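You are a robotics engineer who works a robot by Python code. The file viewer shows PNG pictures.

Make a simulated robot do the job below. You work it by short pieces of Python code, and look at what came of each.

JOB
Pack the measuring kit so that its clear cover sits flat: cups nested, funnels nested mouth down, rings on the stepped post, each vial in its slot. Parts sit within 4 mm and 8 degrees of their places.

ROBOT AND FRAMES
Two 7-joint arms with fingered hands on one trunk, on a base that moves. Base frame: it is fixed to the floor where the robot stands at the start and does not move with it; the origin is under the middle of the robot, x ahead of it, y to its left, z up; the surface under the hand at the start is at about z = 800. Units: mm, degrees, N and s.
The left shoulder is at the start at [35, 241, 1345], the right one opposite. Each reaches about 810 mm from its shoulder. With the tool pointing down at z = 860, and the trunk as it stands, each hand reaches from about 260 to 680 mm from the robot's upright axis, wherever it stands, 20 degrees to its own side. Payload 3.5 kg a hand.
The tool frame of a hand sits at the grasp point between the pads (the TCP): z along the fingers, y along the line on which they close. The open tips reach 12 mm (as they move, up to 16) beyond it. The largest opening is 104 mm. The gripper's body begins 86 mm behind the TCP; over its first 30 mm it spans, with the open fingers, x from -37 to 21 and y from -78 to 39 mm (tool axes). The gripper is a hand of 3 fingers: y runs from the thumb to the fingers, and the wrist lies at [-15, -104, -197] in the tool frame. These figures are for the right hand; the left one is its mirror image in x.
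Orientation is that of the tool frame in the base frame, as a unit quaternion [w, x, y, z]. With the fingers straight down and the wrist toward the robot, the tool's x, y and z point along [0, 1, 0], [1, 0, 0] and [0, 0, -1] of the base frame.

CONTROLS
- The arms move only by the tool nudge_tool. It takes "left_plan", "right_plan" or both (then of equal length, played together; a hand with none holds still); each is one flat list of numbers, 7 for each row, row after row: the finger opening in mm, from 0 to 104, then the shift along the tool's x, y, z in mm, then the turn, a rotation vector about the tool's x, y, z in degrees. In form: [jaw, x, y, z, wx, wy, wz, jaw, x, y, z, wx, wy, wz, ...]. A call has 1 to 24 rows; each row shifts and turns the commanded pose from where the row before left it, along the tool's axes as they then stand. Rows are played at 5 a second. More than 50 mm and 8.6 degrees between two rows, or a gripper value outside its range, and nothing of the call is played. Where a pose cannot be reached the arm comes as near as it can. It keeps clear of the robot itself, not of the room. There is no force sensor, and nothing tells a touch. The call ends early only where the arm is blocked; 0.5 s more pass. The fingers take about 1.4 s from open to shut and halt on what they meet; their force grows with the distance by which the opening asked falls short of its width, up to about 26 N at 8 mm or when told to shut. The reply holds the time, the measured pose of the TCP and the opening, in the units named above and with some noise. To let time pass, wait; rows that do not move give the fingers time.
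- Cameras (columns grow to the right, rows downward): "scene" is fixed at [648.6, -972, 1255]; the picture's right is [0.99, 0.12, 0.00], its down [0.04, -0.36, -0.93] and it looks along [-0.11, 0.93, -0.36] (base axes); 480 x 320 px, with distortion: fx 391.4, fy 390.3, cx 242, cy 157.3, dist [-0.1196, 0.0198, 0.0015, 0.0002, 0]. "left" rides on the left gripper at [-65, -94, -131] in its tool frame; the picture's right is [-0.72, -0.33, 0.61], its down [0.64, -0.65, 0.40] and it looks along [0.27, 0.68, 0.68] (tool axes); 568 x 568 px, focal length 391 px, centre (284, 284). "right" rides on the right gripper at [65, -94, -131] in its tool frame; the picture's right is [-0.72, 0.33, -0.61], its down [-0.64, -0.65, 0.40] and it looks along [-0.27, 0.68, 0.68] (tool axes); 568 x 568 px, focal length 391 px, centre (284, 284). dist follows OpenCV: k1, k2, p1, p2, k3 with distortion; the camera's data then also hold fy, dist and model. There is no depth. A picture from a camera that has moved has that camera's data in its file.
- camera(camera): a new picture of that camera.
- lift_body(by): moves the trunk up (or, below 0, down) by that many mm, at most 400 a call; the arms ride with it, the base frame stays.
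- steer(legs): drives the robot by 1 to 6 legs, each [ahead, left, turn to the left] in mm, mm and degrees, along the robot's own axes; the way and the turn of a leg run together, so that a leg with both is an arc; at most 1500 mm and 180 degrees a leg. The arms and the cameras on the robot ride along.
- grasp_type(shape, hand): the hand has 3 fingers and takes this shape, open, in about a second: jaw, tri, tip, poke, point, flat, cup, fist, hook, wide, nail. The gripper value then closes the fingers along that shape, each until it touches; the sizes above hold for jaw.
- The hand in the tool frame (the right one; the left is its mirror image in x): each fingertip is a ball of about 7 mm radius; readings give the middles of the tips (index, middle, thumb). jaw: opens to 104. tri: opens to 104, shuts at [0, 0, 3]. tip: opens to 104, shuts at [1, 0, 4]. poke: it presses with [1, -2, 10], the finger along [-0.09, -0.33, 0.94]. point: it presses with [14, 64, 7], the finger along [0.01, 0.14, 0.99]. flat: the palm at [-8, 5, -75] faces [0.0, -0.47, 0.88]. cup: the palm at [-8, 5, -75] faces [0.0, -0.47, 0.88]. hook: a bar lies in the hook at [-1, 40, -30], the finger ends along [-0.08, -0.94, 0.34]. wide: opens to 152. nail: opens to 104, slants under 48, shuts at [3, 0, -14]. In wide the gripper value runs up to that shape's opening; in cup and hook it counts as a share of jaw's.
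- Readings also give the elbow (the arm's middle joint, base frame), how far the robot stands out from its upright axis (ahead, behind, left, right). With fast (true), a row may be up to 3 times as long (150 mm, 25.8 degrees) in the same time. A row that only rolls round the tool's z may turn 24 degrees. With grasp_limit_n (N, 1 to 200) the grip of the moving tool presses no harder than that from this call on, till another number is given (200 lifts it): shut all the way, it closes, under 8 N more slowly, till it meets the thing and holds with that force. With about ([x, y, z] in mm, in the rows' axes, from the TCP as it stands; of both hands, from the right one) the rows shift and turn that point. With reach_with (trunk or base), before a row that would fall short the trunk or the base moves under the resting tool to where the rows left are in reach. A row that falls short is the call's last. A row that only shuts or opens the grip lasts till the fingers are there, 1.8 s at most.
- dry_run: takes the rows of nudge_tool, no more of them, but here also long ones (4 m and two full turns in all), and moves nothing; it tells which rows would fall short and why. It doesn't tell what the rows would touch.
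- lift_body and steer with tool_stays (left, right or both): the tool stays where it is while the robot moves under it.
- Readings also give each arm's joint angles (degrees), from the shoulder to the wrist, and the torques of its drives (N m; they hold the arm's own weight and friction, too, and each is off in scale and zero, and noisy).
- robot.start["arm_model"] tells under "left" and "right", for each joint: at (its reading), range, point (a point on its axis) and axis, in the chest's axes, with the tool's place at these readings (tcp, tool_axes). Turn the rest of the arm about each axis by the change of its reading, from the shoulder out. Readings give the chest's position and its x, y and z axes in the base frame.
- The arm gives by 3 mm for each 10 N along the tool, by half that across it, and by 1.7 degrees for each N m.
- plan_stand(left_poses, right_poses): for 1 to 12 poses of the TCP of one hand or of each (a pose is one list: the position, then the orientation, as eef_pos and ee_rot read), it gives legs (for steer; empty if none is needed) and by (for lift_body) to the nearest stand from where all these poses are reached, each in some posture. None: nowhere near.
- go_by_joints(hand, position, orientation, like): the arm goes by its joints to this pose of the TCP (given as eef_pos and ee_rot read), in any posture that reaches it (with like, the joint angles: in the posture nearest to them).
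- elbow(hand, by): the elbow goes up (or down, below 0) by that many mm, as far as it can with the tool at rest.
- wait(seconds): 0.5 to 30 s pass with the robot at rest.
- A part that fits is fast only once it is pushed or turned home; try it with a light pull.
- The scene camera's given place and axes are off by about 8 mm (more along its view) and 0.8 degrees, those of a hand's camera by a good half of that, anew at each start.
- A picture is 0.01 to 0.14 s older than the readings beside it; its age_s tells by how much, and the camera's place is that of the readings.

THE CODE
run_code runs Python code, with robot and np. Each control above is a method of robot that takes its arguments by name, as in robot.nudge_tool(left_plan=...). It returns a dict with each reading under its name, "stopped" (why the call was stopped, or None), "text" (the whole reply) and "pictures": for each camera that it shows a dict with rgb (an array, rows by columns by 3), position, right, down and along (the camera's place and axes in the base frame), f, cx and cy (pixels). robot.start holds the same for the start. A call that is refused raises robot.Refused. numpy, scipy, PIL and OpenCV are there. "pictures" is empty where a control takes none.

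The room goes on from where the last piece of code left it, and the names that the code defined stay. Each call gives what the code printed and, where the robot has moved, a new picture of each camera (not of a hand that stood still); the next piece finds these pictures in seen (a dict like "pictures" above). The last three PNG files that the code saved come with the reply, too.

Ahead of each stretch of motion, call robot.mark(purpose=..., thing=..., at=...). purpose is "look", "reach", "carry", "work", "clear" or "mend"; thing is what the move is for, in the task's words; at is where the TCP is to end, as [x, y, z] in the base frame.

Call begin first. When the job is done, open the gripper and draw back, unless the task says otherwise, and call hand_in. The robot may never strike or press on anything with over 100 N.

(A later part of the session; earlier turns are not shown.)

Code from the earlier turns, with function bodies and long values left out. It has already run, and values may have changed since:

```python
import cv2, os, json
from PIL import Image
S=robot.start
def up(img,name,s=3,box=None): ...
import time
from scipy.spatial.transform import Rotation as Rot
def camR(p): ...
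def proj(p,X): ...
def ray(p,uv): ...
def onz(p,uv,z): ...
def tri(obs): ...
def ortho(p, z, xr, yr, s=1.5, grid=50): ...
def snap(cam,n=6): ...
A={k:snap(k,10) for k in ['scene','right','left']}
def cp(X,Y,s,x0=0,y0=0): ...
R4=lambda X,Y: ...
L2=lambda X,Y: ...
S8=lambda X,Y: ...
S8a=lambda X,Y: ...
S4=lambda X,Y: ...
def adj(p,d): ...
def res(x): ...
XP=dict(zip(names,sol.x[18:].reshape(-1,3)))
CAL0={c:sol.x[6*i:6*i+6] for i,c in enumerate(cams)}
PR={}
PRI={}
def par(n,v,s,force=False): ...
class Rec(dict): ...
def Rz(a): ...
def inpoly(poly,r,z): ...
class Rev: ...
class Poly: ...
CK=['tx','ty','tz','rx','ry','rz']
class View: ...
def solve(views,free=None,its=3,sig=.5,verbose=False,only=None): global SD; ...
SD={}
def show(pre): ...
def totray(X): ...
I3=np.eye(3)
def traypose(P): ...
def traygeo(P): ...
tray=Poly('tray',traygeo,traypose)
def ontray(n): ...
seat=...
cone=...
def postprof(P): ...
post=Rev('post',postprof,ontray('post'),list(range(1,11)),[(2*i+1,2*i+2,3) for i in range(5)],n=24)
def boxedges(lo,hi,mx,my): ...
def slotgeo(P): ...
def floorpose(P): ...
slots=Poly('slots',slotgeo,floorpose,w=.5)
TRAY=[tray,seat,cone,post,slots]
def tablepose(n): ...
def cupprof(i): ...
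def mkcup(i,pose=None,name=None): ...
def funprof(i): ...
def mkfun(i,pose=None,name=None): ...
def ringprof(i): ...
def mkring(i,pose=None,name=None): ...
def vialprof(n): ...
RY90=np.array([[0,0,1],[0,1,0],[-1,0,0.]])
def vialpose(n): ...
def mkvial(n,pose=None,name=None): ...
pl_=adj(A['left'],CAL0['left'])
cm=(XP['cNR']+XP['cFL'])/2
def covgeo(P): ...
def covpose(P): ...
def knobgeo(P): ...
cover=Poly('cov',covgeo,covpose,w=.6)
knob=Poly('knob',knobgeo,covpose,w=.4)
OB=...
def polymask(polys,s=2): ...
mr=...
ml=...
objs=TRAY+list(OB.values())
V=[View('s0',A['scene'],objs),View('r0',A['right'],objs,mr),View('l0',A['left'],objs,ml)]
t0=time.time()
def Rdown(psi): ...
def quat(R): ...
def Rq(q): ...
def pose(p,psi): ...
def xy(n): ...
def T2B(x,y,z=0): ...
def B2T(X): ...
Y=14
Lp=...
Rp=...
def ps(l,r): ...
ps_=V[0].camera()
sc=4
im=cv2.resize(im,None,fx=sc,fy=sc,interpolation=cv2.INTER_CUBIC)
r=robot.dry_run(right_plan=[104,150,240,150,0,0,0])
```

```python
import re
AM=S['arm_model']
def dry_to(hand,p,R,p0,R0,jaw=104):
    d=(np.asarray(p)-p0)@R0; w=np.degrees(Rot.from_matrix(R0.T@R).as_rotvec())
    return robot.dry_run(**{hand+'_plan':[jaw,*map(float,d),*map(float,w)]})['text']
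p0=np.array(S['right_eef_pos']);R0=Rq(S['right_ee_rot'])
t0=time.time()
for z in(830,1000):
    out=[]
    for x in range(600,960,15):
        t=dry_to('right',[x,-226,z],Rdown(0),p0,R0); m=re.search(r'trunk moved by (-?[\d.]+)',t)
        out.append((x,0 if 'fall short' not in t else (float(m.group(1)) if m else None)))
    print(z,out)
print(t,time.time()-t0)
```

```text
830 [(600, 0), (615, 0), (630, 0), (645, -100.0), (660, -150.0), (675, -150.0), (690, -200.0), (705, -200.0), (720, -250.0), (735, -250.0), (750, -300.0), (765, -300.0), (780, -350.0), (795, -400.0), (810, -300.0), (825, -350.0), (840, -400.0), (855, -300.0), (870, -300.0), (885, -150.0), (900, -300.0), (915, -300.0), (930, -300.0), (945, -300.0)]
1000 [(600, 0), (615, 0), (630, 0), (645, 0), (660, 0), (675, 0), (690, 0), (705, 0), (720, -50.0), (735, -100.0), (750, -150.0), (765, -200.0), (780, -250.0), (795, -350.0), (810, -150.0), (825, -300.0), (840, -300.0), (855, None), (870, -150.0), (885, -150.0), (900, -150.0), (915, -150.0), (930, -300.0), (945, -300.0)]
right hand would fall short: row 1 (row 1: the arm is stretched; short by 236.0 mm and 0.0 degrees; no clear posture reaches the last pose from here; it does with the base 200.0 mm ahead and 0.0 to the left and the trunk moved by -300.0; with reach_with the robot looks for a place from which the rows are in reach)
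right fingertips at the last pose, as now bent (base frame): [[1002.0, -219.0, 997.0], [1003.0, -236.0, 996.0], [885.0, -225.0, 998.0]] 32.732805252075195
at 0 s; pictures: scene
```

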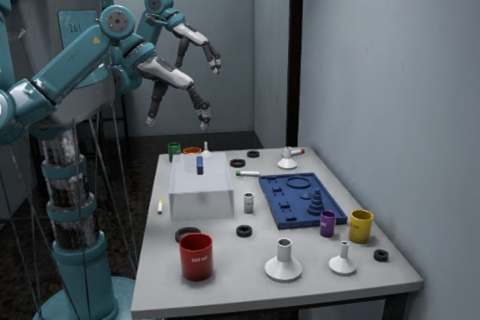

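```python
def tipsB(r,h): return np.array(r[h+'_eef_pos'])+np.array(r[h+'_fingertips'])@Rq(r[h+'_ee_rot']).T
outs=[]
for v,h in[(V[1],'right'),(V[2],'left')]:
    p=v.camera(); sc=8
    for X in (tipsB(S,h)[:2].mean(0),tipsB(S,h)[2]):
        u=proj(p,X).astype(int); x0,y0=max(0,u[0]-40),min(488,u[1]-40)
        im=cv2.resize(v.pic['rgb'][y0:y0+80,x0:x0+80],None,fx=sc,fy=sc,interpolation=cv2.INTER_CUBIC)
        for Xt in tipsB(S,h):
            d=Xt-p['position']; d/=np.linalg.norm(d); a=np.cross(d,[0,0,1]); a/=np.linalg.norm(a); b=np.cross(d,a)
            th=np.linspace(0,6.28,40); C=Xt+7*(np.cos(th)[:,None]*a+np.sin(th)[:,None]*b)
            for q in proj(p,C): cv2.circle(im,tuple(int(k) for k in (q-[x0,y0]+.5)*sc),1,(0,255,0),-1)
        outs.append(im)
Image.fromarray(np.vstack([np.hstack(outs[:2]),np.hstack(outs[2:])])).save('r.png')
def fk(h,q):
    m=AM[h]; R=np.eye(3); t=np.zeros(3); pts=[]; axs=[]
    for i in range(7):
        a=np.array(m['axis'][i]); c=np.array(m['point'][i]); pts.append(R@c+t); axs.append(R@a)
        Ri=Rot.from_rotvec(a/np.linalg.norm(a)*np.radians(q[i]-m['at'][i])).as_matrix(); t=R@(c-Ri@c)+t; R=R@Ri
    return R@m['tcp']+t,R@np.array(m['tool_axes']).T,np.array(pts),np.array(axs)
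def ik(h,p,R,q0,margin=4,its=60):
    rg=np.array(AM[h]['range']); lo,hi=rg[:,0]+margin,rg[:,1]-margin; lo[3]=18; q=np.clip(np.array(q0,float),lo,hi)
    for it in range(its):
        pp,RR,pts,axs=fk(h,q); e=np.r_[p-pp,200*Rot.from_matrix(R@RR.T).as_rotvec()]
        if np.linalg.norm(e)<.2: break
        J=np.vstack([np.cross(axs,pp-pts).T,200*axs.T]); act=np.ones(7)
        for k in range(3):
            Ja=J*act; dq=np.degrees(Ja.T@np.linalg.solve(Ja@Ja.T+100*np.eye(6),e))
            bad=((q<=lo)&(dq<0))|((q>=hi)&(dq>0))
            if not bad.any(): break
            act[bad]=0
        q=np.clip(q+dq*min(1,15/(np.abs(dq).max()+1e-9)),lo,hi)
    return q,np.linalg.norm(e),pts
def chest(bx,by,hd,dz):
    pit=2.46+0.032*(-dz); Rc=Rz(hd)@Rot.from_euler('y',pit,degrees=True).as_matrix()
    return np.array([bx,by,0])+Rz(hd)@[350*np.sin(np.radians(pit)),0,1345.8+dz],Rc
def feas(h,p,R,ch):
    o,Rc=ch; q,e,pts=ik(h,(np.asarray(p)-o)@Rc,Rc.T@R,[20,35,-25,100,15,-80,30]if h=='right' else [20,35,-25,100,15,-80,30]); return e<1,q,pts@Rc.T+o
print(fk('left',AM['left']['at'])[1].round(2), fk('left',[15.8,27.8,-20,128.9,15.4,-95.9,32.1])[0],fk('left',[15.8,27.8,-20,128.9,15.4,-95.9,32.1])[1].round(2))
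```

```text
[[-0.    1.    0.04]
 [ 1.    0.    0.  ]
 [ 0.    0.04 -1.  ]] [ 418.2142332   215.35046403 -292.68736307] [[-0.    1.    0.04]
 [ 1.    0.    0.  ]
 [ 0.    0.04 -1.  ]]
at 0 s; pictures: r.png
```

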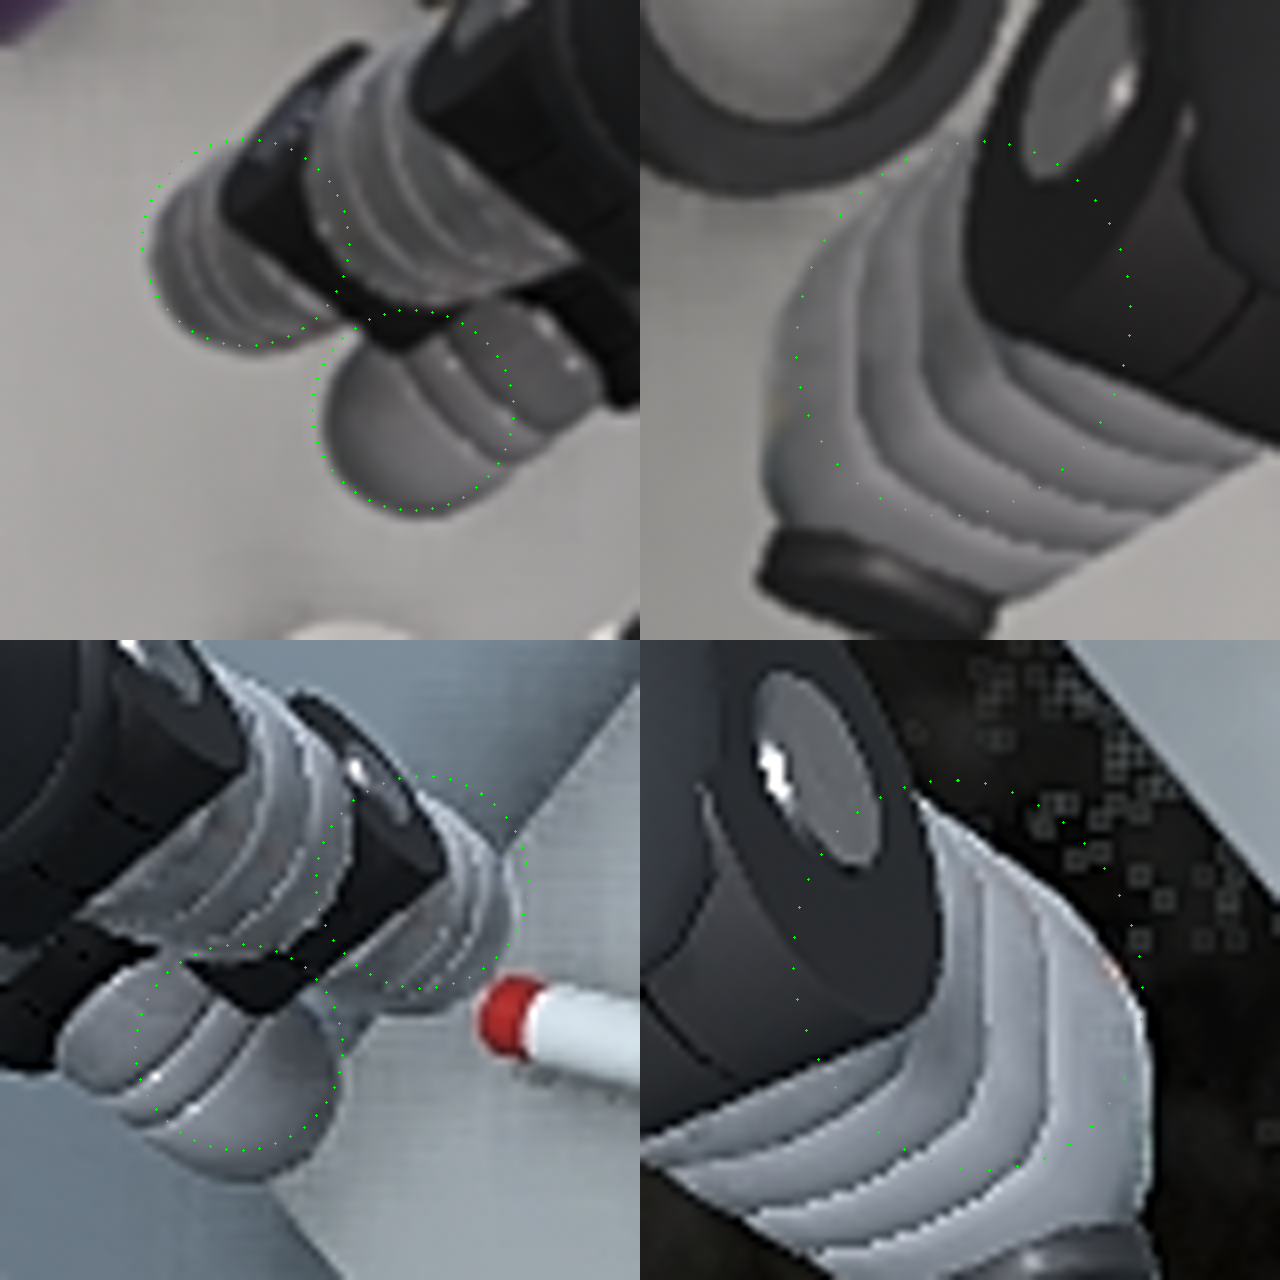

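```python
# nominal mounts in the tool frame
MOUNT={}
for h in('right','left'):
    Rt=Rq(S[h+'_ee_rot']); print(h,((A[h]['position']-S[h+'_eef_pos'])@Rt).round(2),(camR(A[h])@Rt).round(4).tolist())
Mr=(camR(A['right'])@Rdown(0)); Ml=camR(A['left'])@Rdown(0)
Ml2=Ml*np.array([-1,1,1]); Ml2[0]*=-1
U,_,Vt=np.linalg.svd(Mr+Ml2); Mr=U@Vt; print(Mr.round(4)); Ml=Mr*np.array([-1,1,1]); Ml[0]*=-1
MOUNT['right']=(np.array([64.6,-94,-131.4]),Mr); MOUNT['left']=(np.array([-64.6,-94,-131.4]),Ml)
def toolcam(h,pic=None):
    q=dict(pic or A[h]); q['position']=MOUNT[h][0]; q['right'],q['down'],q['along']=MOUNT[h][1]; return q
def gray(im): 
    g=np.log(cv2.cvtColor(im.astype(np.float32),cv2.COLOR_RGB2GRAY)+10); g=cv2.GaussianBlur(g,(0,0),1.3)
    return np.hypot(cv2.Sobel(g,cv2.CV_32F,1,0),cv2.Sobel(g,cv2.CV_32F,0,1))**.5
gr=gray(A['right']['f32']); gl=gray(A['left']['f32'][:,::-1].copy())
FL=[]
for nm,u,dep,hw in[('mid',(320,292),212,14),('idx',(303,268),208,16),('pip',(330,245),180,16),('mcp',(392,222),140,18),('thumbscrew',(224,470),112,18),('thumbtip',(200,518),130,22),('thumbmid',(298,415),85,25),('junction',(452,282),75,22)]:
    T=gr[u[1]-hw:u[1]+hw+1,u[0]-hw:u[0]+hw+1]; m=22; Wd=gl[u[1]-hw-m:u[1]+hw+m+1,u[0]-hw-m:u[0]+hw+m+1]
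    c=cv2.matchTemplate(Wd,T,cv2.TM_CCOEFF_NORMED); j,i=np.unravel_index(c.argmax(),c.shape)
    sp=lambda a,b,c_:.5*(a-c_)/(a-2*b+c_)
    d=np.array([i-m+sp(*c[j,i-1:i+2]),j-m+sp(*c[j-1:j+2,i])]); print(nm,d.round(2),c.max().round(2)); FL.append((nm,np.array(u,float),dep,d,c.max()))
def standB(tx,ty,hd=0):
    b=T2B(tx,ty); return b[0],b[1],PR['tray.yaw']+hd
tasks=[('right','vy',(-343,6),6),('right','vys',(-46,-81),15),('left','vg',(-103,175),6),('left','vgs',(-46,76),15),('left','vr',(67,317),6),('left','vrs',(-46,-6),15),
('right','c5',(-259,-252),65),('left','c4',(-261,247),62),('right','c3',(83,-188),58),('left','c2',(-318,329),54),('left','c2hi',(-318,329),140),('right','c1',(21,-161),50),('right','c0',(-132,-39),46),('right','seat',(20,80),75),('right','seathi',(20,80),150),('left','seat',(20,80),75),
('left','f0',(-216,343),50),('right','f1',(12,-280),50),('left','f2',(26,229),55),('right','f3',(-100,-272),55),('left','cone',(22,0),62),('right','cone',(22,0),62),('right','r4',(-275,-135),6),('left','r3',(-122,264),6),('left','r2',(-63,335),6),('right','r1',(-155,-132),6),('right','r0',(98,-262),6),('right','post',(22,-79),15),('left','post',(22,-79),25),('right','cov',(-241,58),90),('right','covhi',(-241,58),190),('right','covp',(0,0),100)]
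yaws=list(range(-105,106,15))
def scan(st,dzs):
    print(' '*12,*[f'{dz:^15d}' for dz in dzs])
    for h,n,(x,y),z in tasks:
        print(f'{h[0]} {n:9s}',*['|'+''.join(('o' if ya else '0') if feas(h,T2B(x,y,z),Rdown(14+ya),chest(*st,dz))[0] else '.' for ya in yaws) for dz in dzs])
scan(standB(-590,20),[0,-100,-150,-200,-250])
```

```text
right [  64.29  -94.01 -132.14] [[-0.7184, 0.328, -0.6135], [-0.6416, -0.6531, 0.4021], [-0.2688, 0.6825, 0.6797]]
left [ -64.13  -93.88 -131.4 ] [[-0.7167, -0.3287, 0.6151], [0.6444, -0.6493, 0.4039], [0.2666, 0.6859, 0.6771]]
[[-0.7184  0.3269 -0.614 ]
 [-0.6418 -0.6518  0.4039]
 [-0.2682  0.6843  0.6781]]
mid [ 2.48 -1.46] 0.77
idx [ 2.13 -1.9 ] 0.83
pip [21.19 -1.63] 0.54
mcp [ 6.67 -4.77] 0.86
thumbscrew [-0.83  4.66] 0.75
thumbtip [-2.16  6.08] 0.55
thumbmid [1.87 2.16] 0.72
junction [11.62 -2.12] 0.75
                    0             -100            -150            -200            -250      
r vy        |.oooooo0ooooooo |...oooo0ooooooo |....ooo0ooooooo |....ooo0.....oo |.....oo.......o
r vys       |....ooo0oooo... |.oooooo0ooooooo |o.ooooo0ooooooo |o..oooo0ooooooo |....ooo0ooooooo
l vg        |.oooooo0ooooo.. |ooooooo0ooooooo |ooooooo0ooooo.. |ooooooo0oooo... |ooooooo0ooo....
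l vgs       |...oooo0oo..... |.oooooo0ooooo.. |ooooooo0oooooo. |ooooooo0ooo..oo |ooooooo0oo....o
l vr        |............... |......o0ooo.... |....ooo0oooo... |...oooo0ooooo.. |...oooo0oooooo.
l vrs       |.....oo0....... |.oooooo0ooo.... |ooooooo0ooo.... |ooooooo0oooo... |ooooooo0oo.o...
r c5        |ooooooo0ooooooo |.ooooo.0ooooooo |..o.......ooooo |...........oooo |............ooo
l c4        |ooooooo0ooooooo |ooooooo..oooo.. |oooo.......oo.. |ooo............ |ooo............
r c3        |............... |....ooo0oo..... |...oooo0ooo.... |..ooooo0oooo... |..ooooo0ooooo..
l c2        |ooooooo0ooooooo |oooooo......ooo |ooooo.......... |ooo............ |oo.............
l c2hi      |ooooooo0..ooooo |oooo........... |ooo............ |ooo............ |ooo............
r c1        |.....oo0oo..... |..ooooo0ooooo.. |.oooooo0oooooo. |ooooooo0oooooo. |...oooo0ooooooo
r c0        |.oooooo0ooooooo |o..oooo0ooooooo |....ooo0ooooooo |.....oo0ooooooo |.......0ooooooo
r seat      |............... |......o0oooo... |......o0ooooo.. |.....oo0ooooo.. |.....oo0oooooo.
r seathi    |........oo..... |......o0oooo... |.....oo0ooooo.. |.....oo0ooooo.. |.....oo0oooooo.
l seat      |.....oo0o...... |..ooooo0oooo... |.oooooo0oooo... |.oooooo0ooooo.. |ooooooo0oo..o..
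l f0        |ooooooo0ooooooo |ooooooo0ooooooo |ooooooo0oooooo. |ooooooo....oo.. |oooooo.........
r f1        |...oooo0oo..... |.oooooo0oooo... |ooooooo0ooooo.. |ooooooo0oooooo. |ooooooo0ooooooo
l f2        |.....oo0ooo.... |...oooo0ooooo.. |..ooooo0oooooo. |.oooooo0ooooooo |ooooooo0ooooo..
r f3        |ooooooo0oooooo. |ooooooo0ooooooo |.oooooo0ooooooo |..ooooo0ooooooo |...oooo0ooooooo
l cone      |............... |...oooo0oo..... |..ooooo0oo..... |.oooooo0ooo.... |.oooooo0ooo....
r cone      |............... |....ooo0oooo... |....ooo0ooooo.. |...oooo0oooooo. |...oooo0oooooo.
r r4        |ooooooo0ooooooo |.oooooo0ooooooo |..ooooo..oooooo |...oo.......ooo |.............oo
l r3        |.oooooo0ooooooo |ooooooo0ooooooo |ooooooo0oooooo. |ooooooo0ooooo.. |ooooooo0oooo...
l r2        |....ooo0ooooo.. |.oooooo0ooooooo |ooooooo0ooooooo |ooooooo0ooooooo |ooooooo0oooooo.
r r1        |ooooooo0ooooooo |.oooooo0ooooooo |..ooooo0ooooooo |...oooo0ooooooo |....ooo0ooooooo
r r0        |............... |......o........ |....ooo0oo..... |...oooo0ooo.... |..ooooo0ooo....
r post      |............... |....ooo0oooo... |...oooo0ooooo.. |..ooooo0oooooo. |...oooo0ooooooo
l post      |............... |............... |....ooo0....... |...oooo0....... |..ooooo0o......
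r cov       |....ooo0ooooooo |.....oo0ooooooo |......o0ooooooo |.........oooooo |........ooooooo
r covhi     |.....oo0ooooooo |........ooooooo |........ooooooo |.......0ooooooo |......o0ooooooo
r covp      |.....oo0ooo.... |...oooo0oooooo. |...oooo0oooooo. |..ooooo0ooooooo |..oo..o0ooooooo
at 0 s; pictures: none, as the robot has not moved
```

```python
EX=[]
def solve(views,free=None,its=3,sig=.5,verbose=False,only=None,extra=True):
    for it in range(its):
        blocks=[]; names={}
        for v in views:
            d=v.delta(PR); p=adj(v.pic,d); c=p['position']; pcs={}
            for ob in v.objs:
                m=v.M.get(ob.name)
                if m is None or not (m['w']>0).any() or (only is not None and ob.name not in only): continue
                rec=Rec(PR); X=ob.samples(rec,c)[0][m['i']]
                f=lambda p,X:((proj(p,X)-m['uv'])*m['n']).sum(1)
                r=f(p,X); J={}
                for k in rec.used:
                    if free is not None and not free(k): continue
                    o=PR[k]; PR[k]=o+1e-3; J[k]=(f(p,ob.samples(PR,c)[0][m['i']])-r)/1e-3; PR[k]=o
                for j,k in enumerate(CK):
                    ks=[kk for kk in [f'{v.cam}.{k}']+([f'v.{v.name}.{k}'] if v.noise else []) if free is None or free(kk)]
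                    if not ks: continue
                    if j not in pcs: dd=d.copy(); dd[j]+=1e-3; pcs[j]=adj(v.pic,dd)
                    col=(f(pcs[j],X)-r)/1e-3
                    for kk in ks: J[kk]=col
                w=m['w']/(1+(r/sig)**2)/sig**2*min(1,(40/max(1,(m['w']>0).sum()))**.5)*.5
                m['r']=r
                for k in J: names.setdefault(k,len(names))
                if J: blocks.append((J,r,w))
        nb=len(blocks)
        for fn in (EX if extra else []):
            rec=Rec(PR); r=np.atleast_1d(fn(rec)); J={}
            for k in rec.used:
                if free is not None and not free(k): continue
                o=PR[k]; PR[k]=o+1e-3; J[k]=(fn(PR)-r)/1e-3*np.ones(len(r)); PR[k]=o; names.setdefault(k,len(names))
            if J: blocks.append((J,r,1/(1+(r/2.5)**2)))
        N=len(names); Hm=np.zeros((N,N)); g=np.zeros(N)
        for J,r,w in blocks:
            idx=[names[k] for k in J]; Jm=np.stack(list(J.values()),1); Hm[np.ix_(idx,idx)]+=Jm.T@(Jm*w[:,None]); g[idx]+=Jm.T@(r*w)
        for k,i in names.items(): mu,sg=PRI[k]; Hm[i,i]+=1/sg**2; g[i]+=(PR[k]-mu)/sg**2
        dx=-np.linalg.solve(Hm,g)
        for k,i in names.items(): PR[k]+=dx[i]
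    C=np.linalg.inv(Hm); SD.update({k:np.sqrt(C[i,i]) for k,i in names.items()})
    allr=np.concatenate([r[w>0] for J,r,w in blocks[:nb]])
    if verbose: print('N',N,'n',len(allr),'med|r|',np.median(np.abs(allr)).round(3),'step',np.abs(dx).max().round(3))
def tcam(h,P=None): return adj(toolcam(h),[(P or PR)[f'{h}.{k}'] for k in CK])
def addflow(nm,u,dep,d,sg):
    par('hf.'+nm,dep,dep*.1)
    def fn(P):
        pr=tcam('right',P); dv=ray(pr,u); X=pr['position']+dv*P['hf.'+nm]
        return (proj(tcam('left',P),X*[-1,1,1])-np.array([567-(u[0]+d[0]),u[1]+d[1]]))/sg
    EX.append(fn)
for nm,u,dep,d,c in FL:
    if nm!='pip': addflow(nm,u,dep,d,.7 if c>.7 else 1.2)
class Ball:
    solid=False; w=1
    def __init__(s,name,cen,a0,a1,h): s.name,s.cen,s.a0,s.a1,s.h=name,cen,a0,a1,h
    def samples(s,P,c):
        X=s.cen(P); r=P['ball.r']; d=X-c; D=np.linalg.norm(d); d/=D; M=MOUNT[s.h][1]; a=M[0]-d*(M[0]@d); a/=np.linalg.norm(a); b=np.cross(d,a)
        if s.h=='left': a=-a
        th=np.radians(np.linspace(s.a0,s.a1,24))[:,None]
        return X-d*r*r/D+r*np.sqrt(1-(r/D)**2)*(np.cos(th)*a+np.sin(th)*b), -np.sin(th)*a+np.cos(th)*b, np.ones(24,bool)
par('ball.r',7,.3)
for k,v in zip('xyz',(-11.3,58.8,4.0)): par('mid0.'+k,v,.25)
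VH=[]
for h in('right','left'):
    sg=1 if h=='right' else -1
    v=View('tool0'+h,toolcam(h),[Ball('mid',lambda P,sg=sg:np.array([sg*P['mid0.x'],P['mid0.y'],P['mid0.z']]),65,215,h)]); v.noise=False; VH.append(v)
# cups: separate bottom radius; keep known wall thickness
for i in range(6): par(f'c{i}.rb',PR[f'c{i}.r'],2); PR[f'c{i}.r']+=1
def cupprof(i): return lambda P:[(0,0),(P[f'c{i}.rb'],0),(P[f'c{i}.r'],P[f'c{i}.h']),(P[f'c{i}.r']-P['cup.t'],P[f'c{i}.h']),(P[f'c{i}.rb']-P['cup.t'],3),(0,3)]
for i in range(6): OB[f'c{i}'].prof=cupprof(i)
par('cup.t',2.2,.05,True); par('fun.h0',4,.3,True)
for k in('ri','ro'): par('seat.'+k,32 if k=='ri' else 35,.3,True)
for W in(5,3,2,1.5,1.5):
    for v in VH: v.measure(W)
    for v in V: v.measure(min(W,2))
    solve(V+VH,verbose=True,its=2)
show(['scene.','right.','left.','table.','tray.','mid0.','ball.','vr.','vg.']+[f'c{i}.' for i in range(6)])
print([fn(PR).round(1) for fn in EX])
Image.fromarray(np.hstack([VH[0].draw(None,8,(280,250,360,330),meas=True),VH[1].draw(None,8,(208,250,288,330),meas=True)])).save('r.png')
```

```text
N 195 n 5966 med|r| 0.268 step 7.047
N 195 n 5980 med|r| 0.259 step 1.329
N 195 n 5987 med|r| 0.256 step 1.249
N 195 n 5876 med|r| 0.247 step 0.836
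N 195 n 5877 med|r| 0.249 step 0.162
scene. tx=-4.29(1.56) ty=-1.51(1.53) tz=-4.80(2.55) rx=-0.02(0.04) ry=0.26(0.07) rz=0.45(0.06)
right. tx=1.24(0.42) ty=-1.41(0.39) tz=0.20(1.08) rx=-0.07(0.08) ry=0.18(0.08) rz=-0.11(0.07)
left. tx=-1.23(0.42) ty=-1.07(0.40) tz=4.17(1.08) rx=-0.23(0.08) ry=0.21(0.08) rz=0.27(0.06)
table. z=801.10(1.44)
tray. x=681.30(1.36) y=-85.99(0.45) yaw=13.90(0.10) hx=79.98(0.26) hy=129.93(0.36) h=17.26(0.28) t=5.47(0.22) fl=9.24(0.24)
mid0. x=-11.44(0.24) y=58.73(0.25) z=4.00(0.25)
ball. r=6.83(0.16)
vr. x=669.30(1.51) y=239.09(0.87) yaw=35.23(0.41) l=83.55(1.52) r=7.35(0.18) rc=7.67(0.38) cl=11.94(1.54)
vg. x=538.61(1.13) y=58.73(0.42) yaw=-179.33(0.36) l=68.71(0.59) r=6.41(0.15) rc=6.64(0.22) cl=13.52(0.53)
c0. x=562.56(1.13) y=-155.10(0.47) r=11.82(0.11) h=45.51(0.39) rb=10.98(0.49)
c1. x=740.20(1.50) y=-237.87(0.71) r=13.59(0.21) h=49.56(0.31) rb=14.37(0.22)
c2. x=292.42(0.89) y=156.66(0.62) r=20.28(0.21) h=55.52(0.62) rb=18.65(0.33)
c3. x=807.35(1.66) y=-249.59(0.77) r=20.51(0.21) h=57.57(0.33) rb=21.76(0.30)
c4. x=367.44(0.88) y=90.41(0.49) r=27.28(0.15) h=61.92(0.50) rb=25.39(0.34)
c5. x=490.82(1.04) y=-393.67(1.11) r=28.86(0.27) h=65.70(0.43) rb=29.07(0.42)
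[array([0.1, 0. ]), array([-0. , -0.1]), array([1.1, 0.9]), array([ 0.3, -0.1]), array([-0.3, -0.3]), array([-0.3,  2. ]), array([-0.4, -0.6])]
at 0 s; pictures: r.png
```

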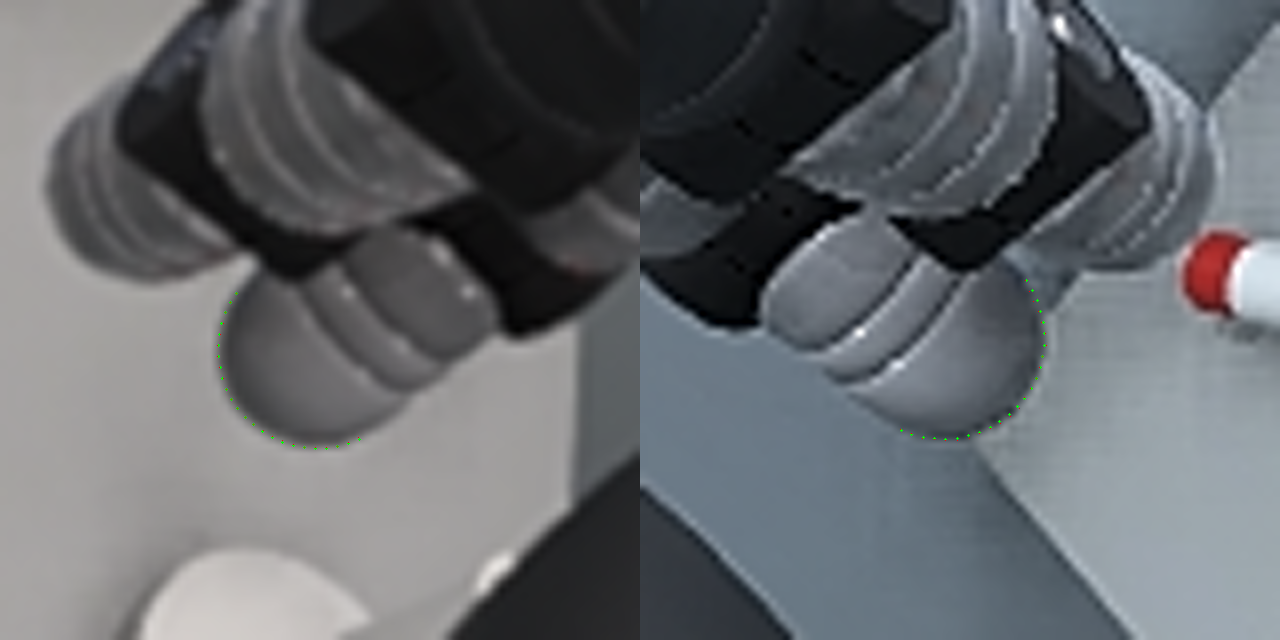

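```python
def meas(r,h):
    return np.array(r[h+'_eef_pos'],float),Rq(r[h+'_ee_rot'])
def campose(pic,h):
    U,_,Vt=np.linalg.svd(camR(pic)); R=(U@Vt).T@MOUNT[h][1]
    return pic['position']-R@MOUNT[h][0],R
def yawof(R): return np.degrees(np.arctan2(R[1,1],R[0,1]))
def tilt(R): return np.degrees(Rot.from_matrix(R@Rdown(yawof(R)).T).as_rotvec())[:2]
LOG=[]; LAST={'r':S}
def keep(r,tag=''):
    LAST['r']=r; LOG.append((tag,{k:v for k,v in r.items() if k!='pictures'}))
    if r['stopped']: print('STOPPED',r['stopped'])
    return r
def brief(r,hs=('left','right')):
    for h in hs:
        p,R=meas(r,h); print(h,p,'T',B2T(p).round(1),'yaw',round(yawof(R),1),'tilt',tilt(R).round(1),'w',r[h+'_gripper_width'],'q',r[h+'_joint angles'],'elb',B2T(r[h+'_elbow']).round(0))
    print('base',r['robot x, y, heading'],'chest',r['chest position'],'pitch',round(np.degrees(np.arcsin(-r['chest axes'][0][2])),1),'t',r['clock'])
st=(82,-100,0)
for dz in(-100,-120,-140):
    print(dz,[(n,feas('left',p,Rdown(y),chest(*st,dz))[0],feas('left',p,Rdown(y),chest(*st,dz))[1].round(0).tolist()) for n,p,y in[('vg',[*xy('vg'),808],-89),('vgh',[*xy('vg'),880],-89),('vgs',T2B(-46,76,16),14),('vr',[*xy('vr'),808],-55),('vrs',T2B(-46,-6,16),14)]])
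robot.mark(purpose='reach',thing='green vial',at=[*xy('vg'),808])
r=keep(robot.steer(legs=[[82,-98,0]]),'steer'); brief(r); print(list(r['pictures']))
r1=r
if not r['stopped']:
    r=keep(robot.lift_body(by=-120),'lift'); brief(r); print(r['text'])
```

```text
-100 [('vg', np.True_, [40.0, 33.0, -46.0, 81.0, 79.0, -70.0, -65.0]), ('vgh', np.True_, [43.0, 35.0, -41.0, 91.0, 79.0, -78.0, -56.0]), ('vgs', np.True_, [32.0, 3.0, -39.0, 82.0, -11.0, -79.0, 53.0]), ('vr', np.True_, [56.0, 28.0, -32.0, 31.0, 80.0, -64.0, -77.0]), ('vrs', np.True_, [40.0, -10.0, -43.0, 63.0, -15.0, -75.0, 59.0])]
-120 [('vg', np.True_, [41.0, 34.0, -44.0, 85.0, 79.0, -72.0, -62.0]), ('vgh', np.True_, [44.0, 36.0, -40.0, 94.0, 80.0, -80.0, -53.0]), ('vgs', np.True_, [34.0, 3.0, -39.0, 87.0, -10.0, -83.0, 52.0]), ('vr', np.True_, [54.0, 32.0, -31.0, 42.0, 79.0, -67.0, -71.0]), ('vrs', np.True_, [41.0, -9.0, -43.0, 68.0, -14.0, -80.0, 58.0])]
-140 [('vg', np.True_, [41.0, 35.0, -43.0, 89.0, 79.0, -74.0, -59.0]), ('vgh', np.True_, [45.0, 37.0, -38.0, 97.0, 80.0, -82.0, -51.0]), ('vgs', np.True_, [35.0, 4.0, -39.0, 90.0, -9.0, -87.0, 52.0]), ('vr', np.True_, [53.0, 34.0, -30.0, 49.0, 78.0, -69.0, -66.0]), ('vrs', np.True_, [42.0, -9.0, -43.0, 73.0, -13.0, -84.0, 57.0])]
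left [ 460.8   59.4 1088. ] T [-179.1  194.1  286.9] yaw 0.0 tilt [0. 0.] w 104.1 q [13.6, -2.1, -15.7, 139.9, -9.6, -115.1, 9.2] elb [-414.  315.  254.]
right [ 503.7 -314.7 1036.8] T [-227.3 -179.4  235.7] yaw -0.2 tilt [ 0.1 -0.1] w 103.5 q [15.8, 27.8, -20.0, 128.9, 15.4, -95.9, 32.1] elb [-554. -260.  285.]
base [86.7, -99.7, -0.0] chest [99.3, -100.2, 1346.4] pitch 2.4 t 1.8
[]
left [463.4  59.  957.8] T [-176.7  193.1  156.7] yaw -0.2 tilt [-0.2  1.3] w 104.1 q [12.3, -6.8, -14.4, 143.1, -14.0, -114.6, 3.7] elb [-421.  293.  126.]
right [ 505.4 -315.2  916.1] T [-225.8 -180.2  115. ] yaw -0.2 tilt [-0.  -0.2] w 103.5 q [14.6, 24.9, -16.6, 134.1, 12.6, -98.3, 29.0] elb [-549. -251.  153.]
base [86.9, -100.0, -0.0] chest [124.3, -100.4, 1227.4] pitch 6.4 t 3.8
clock: 3.8
left_eef_pos: [463.4, 59.0, 957.8]
left_ee_rot: [-0.007, 0.708, 0.706, -0.009]
left_gripper_width: 104.1
left_shape: jaw
left_fingertips: [[-6.4, 57.7, 3.3], [11.4, 59.0, 4.1], [-0.7, -58.9, 2.8]]
left_joint angles: [12.3, -6.8, -14.4, 143.1, -14.0, -114.6, 3.7]
left_joint torques: [5.79, -1.93, -0.47, 2.62, 0.08, 0.59, 0.13]
left_elbow: [202.2, 97.2, 927.3]
right_eef_pos: [505.4, -315.2, 916.1]
right_ee_rot: [0.001, 0.708, 0.706, 0.001]
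right_gripper_width: 103.5
right_shape: jaw
right_fingertips: [[6.3, 57.9, 2.4], [-11.3, 58.7, 4.0], [-1.1, -59.1, 1.8]]
right_joint angles: [14.6, 24.9, -16.6, 134.1, 12.6, -98.3, 29.0]
right_joint torques: [5.86, 1.53, 1.98, 2.85, -0.31, 0.67, 0.08]
right_elbow: [209.0, -461.2, 954.2]
trunk travel left (down, up): [-320.0, 434.0]
robot x, y, heading: [86.9, -100.0, -0.0]
stands out: [497.0, 240.0, 299.0, 428.0]
chest position: [124.3, -100.4, 1227.4]
chest axes: [[0.9939, -0.0015, -0.1107], [0.0015, 1.0, 0.0], [0.1107, -0.0002, 0.9939]]
at 4 s; pictures: scene, right, left
```

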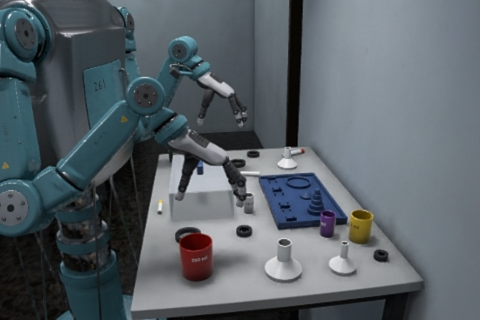

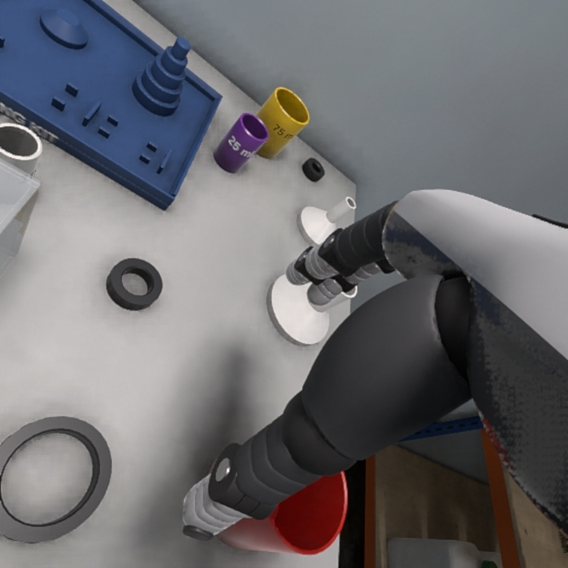

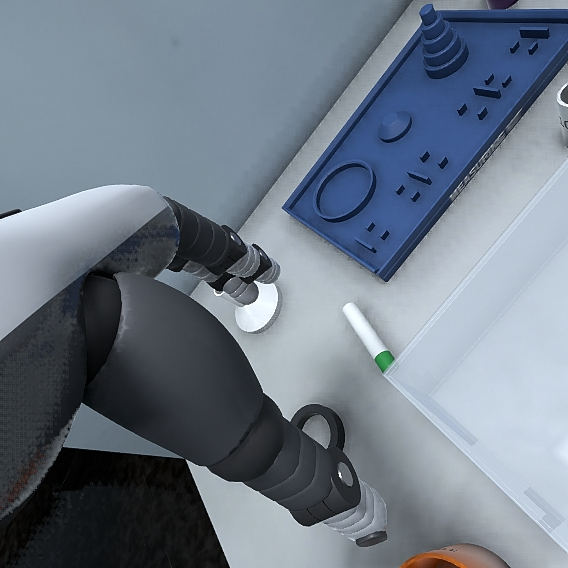

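```python
def hand_spheres(h,tips):
    sg=np.array([1 if h=='right' else -1,1,1]); t=np.array(tips,float)*sg; L=[]
    def chain(pts):
        for (a,ra),(b,rb) in zip(pts[:-1],pts[1:]):
            for u in np.linspace(0,1,8): L.append((*((np.array(a)*(1-u)+np.array(b)*u)*sg),ra*(1-u)+rb*u))
    for tip,mx in((t[0],12),(t[1],-14)):
        m=np.array([mx,29,-68.]); a=np.arctan2(tip[1]-29,tip[2]+68)+np.radians(28); pip=np.array([(mx+tip[0])/2,29+45*np.sin(a),-68+45*np.cos(a)])
        chain([(m,12),(pip,10),((pip+tip*2)/3+[0,2,0],8.5),(tip,7)])
    b=np.array([0,-38,-98.]); tip=t[2]
    chain([(b,17),(b+(tip-b)*.3+[0,-1,0],16),(b+(tip-b)*.55+[0,-2,0],10),(b+(tip-b)*.85+[0,-3,0],9),(tip+[0,-1,0],8.5)])
    return np.array(L)
PALM=np.array([(1136,440),(850,375),(790,400),(762,480),(800,550),(880,560),(950,810),(1136,1060)])/2
def handmask(h,tips,mg=1.2):
    p=tcam(h); m=np.zeros((568,568),np.uint8); th=np.linspace(0,6.283,20)[:,None]
    for x,y,z,r in hand_spheres(h,tips):
        X=np.array([x,y,z]); d=X-p['position']; D=np.linalg.norm(d); d/=D; a=np.cross(d,[0,0,1]); a/=np.linalg.norm(a); b=np.cross(d,a); r+=mg
        cv2.fillConvexPoly(m,np.round(proj(p,X+r/np.sqrt(1-(r/D)**2)*(np.cos(th)*a+np.sin(th)*b))).astype(np.int32),1)
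    q=PALM.copy()
    if h=='left': q[:,0]=567-q[:,0]
    m2=np.zeros_like(m); cv2.fillPoly(m2,[q.astype(np.int32)],1)
    return m|cv2.dilate(m2,np.ones((17,17),np.uint8))
VN={v.name:v for v in V}
def addview(name,cam,objs=None,n=4,extra=[]):
    pic=snap(cam,n); r=LAST['r']
    v=View(name,pic,(TRAY+list(OB.values()) if objs is None else objs)+extra,None if cam=='scene' else handmask(cam,r[cam+'_fingertips']))
    v.r={k:x for k,x in r.items() if k!='pictures'}; VN[name]=v
    if cam!='scene':
        pc,Rc=campose(pic,cam); pm,Rm=meas(r,cam); v.tp,v.tR=pc,Rc
        print(name,'cam-tcp',pc.round(1),'minus reading',(pc-pm).round(1),np.degrees(Rot.from_matrix(Rc@Rm.T).as_rotvec()).round(2))
    return v
def outline(v,im,sc,box=None):
    x0,y0=(box or (0,0))[:2]
    for c in cv2.findContours(v.mask,cv2.RETR_LIST,cv2.CHAIN_APPROX_NONE)[0]:
        for q in c[::3,0]: cv2.circle(im,tuple(int(k) for k in (q-[x0,y0]+.5)*sc),0,(255,255,0),-1)
    return im
def localfit(v,Ws=(5,3,2)):
    for W in Ws: v.measure(W); solve([v],free=lambda k:k.startswith(f'v.{v.name}.'),its=2,extra=False)
va=addview('r1','right'); vb=addview('l1','left'); V+=[va,vb]
EX.clear()
for nm,u,dep,d,c in FL:
    if nm in('mid','mcp','junction'): addflow(nm,u,dep,d,1.0)
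V[0].w=.4
for W in(4,3,2,1.5,1.5):
    for v in V: v.measure(W if v in(va,vb) else min(W,2))
    solve(V+VH,verbose=True,its=2)
show(['scene.','right.','left.','table.','tray.','v.r1.','v.l1.','vr.','vg.','slot.']+[f'c{i}.' for i in range(6)])
Image.fromarray(outline(va,va.draw(None,2.5),2.5)).save('r.png'); Image.fromarray(outline(vb,vb.draw(None,2.5),2.5)).save('l.png')
```

```text
r1 cam-tcp [ 504.2 -315.7  917. ] minus reading [-1.2 -0.5  0.9] [-0.03  0.14 -0.01]
l1 cam-tcp [463.   58.6 957.6] minus reading [-0.4 -0.4 -0.2] [-0.19  0.12  0.23]
N 203 n 8246 med|r| 0.332 step 2.089
N 203 n 8248 med|r| 0.283 step 0.289
N 203 n 8198 med|r| 0.263 step 0.327
N 203 n 8042 med|r| 0.249 step 0.172
N 203 n 8043 med|r| 0.247 step 0.142
scene. tx=-6.02(1.52) ty=-2.46(1.30) tz=-1.61(1.75) rx=-0.05(0.05) ry=0.27(0.08) rz=0.43(0.07)
right. tx=1.09(0.38) ty=-1.60(0.35) tz=-0.57(0.92) rx=-0.11(0.06) ry=0.19(0.07) rz=-0.16(0.06)
left. tx=-1.20(0.38) ty=-1.40(0.36) tz=3.89(0.93) rx=-0.30(0.06) ry=0.21(0.07) rz=0.34(0.06)
table. z=801.93(0.95)
tray. x=679.18(0.98) y=-85.62(0.29) yaw=13.96(0.08) hx=79.70(0.19) hy=129.69(0.23) h=17.30(0.20) t=5.32(0.17) fl=8.76(0.21)
v.r1. tx=0.24(0.24) ty=0.06(0.25) tz=0.30(0.25) rx=0.02(0.03) ry=0.02(0.03) rz=-0.00(0.03)
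v.l1. tx=-0.48(0.24) ty=-0.31(0.24) tz=0.15(0.25) rx=0.06(0.03) ry=-0.04(0.03) rz=0.07(0.03)
vr. x=667.91(1.40) y=239.27(0.87) yaw=35.50(0.41) l=85.10(2.33) r=7.31(0.19) rc=7.64(0.39) cl=13.65(2.26)
vg. x=537.01(0.85) y=58.74(0.32) yaw=-179.12(0.24) l=68.59(0.41) r=6.34(0.09) rc=6.70(0.16) cl=13.41(0.34)
slot. x=-45.41(0.28) h=8.37(0.33) t=2.65(0.23) hw=11.15(0.39) s0=113.79(0.30) s1=38.91(0.29) s2=-51.02(0.23) s3=-111.02(0.33) pl=3.77(0.13) pt=1.33(0.31) ph=5.50(0.29) p0=97.09(0.39) p1=55.26(0.41) p2=19.28(0.38) p3=-31.43(0.28) p4=-64.33(0.32) p5=-97.47(0.37) g0=8.56(0.31) g1=9.61(0.27) g2=7.53(0.27)
c0. x=561.31(0.85) y=-154.39(0.27) r=11.90(0.07) h=44.80(0.29) rb=11.77(0.28)
c1. x=737.88(1.06) y=-236.93(0.42) r=13.37(0.14) h=49.64(0.23) rb=14.52(0.16)
c2. x=290.97(0.80) y=156.44(0.53) r=20.37(0.24) h=54.70(0.85) rb=19.14(0.35)
c3. x=804.54(1.19) y=-248.92(0.49) r=20.41(0.15) h=57.49(0.27) rb=21.98(0.25)
c4. x=367.56(0.74) y=90.05(0.40) r=26.40(0.10) h=61.21(0.47) rb=26.23(0.14)
c5. x=489.20(0.84) y=-392.70(0.65) r=28.79(0.25) h=65.71(0.44) rb=29.31(0.28)
at 4 s; pictures: r.png, l.png
```

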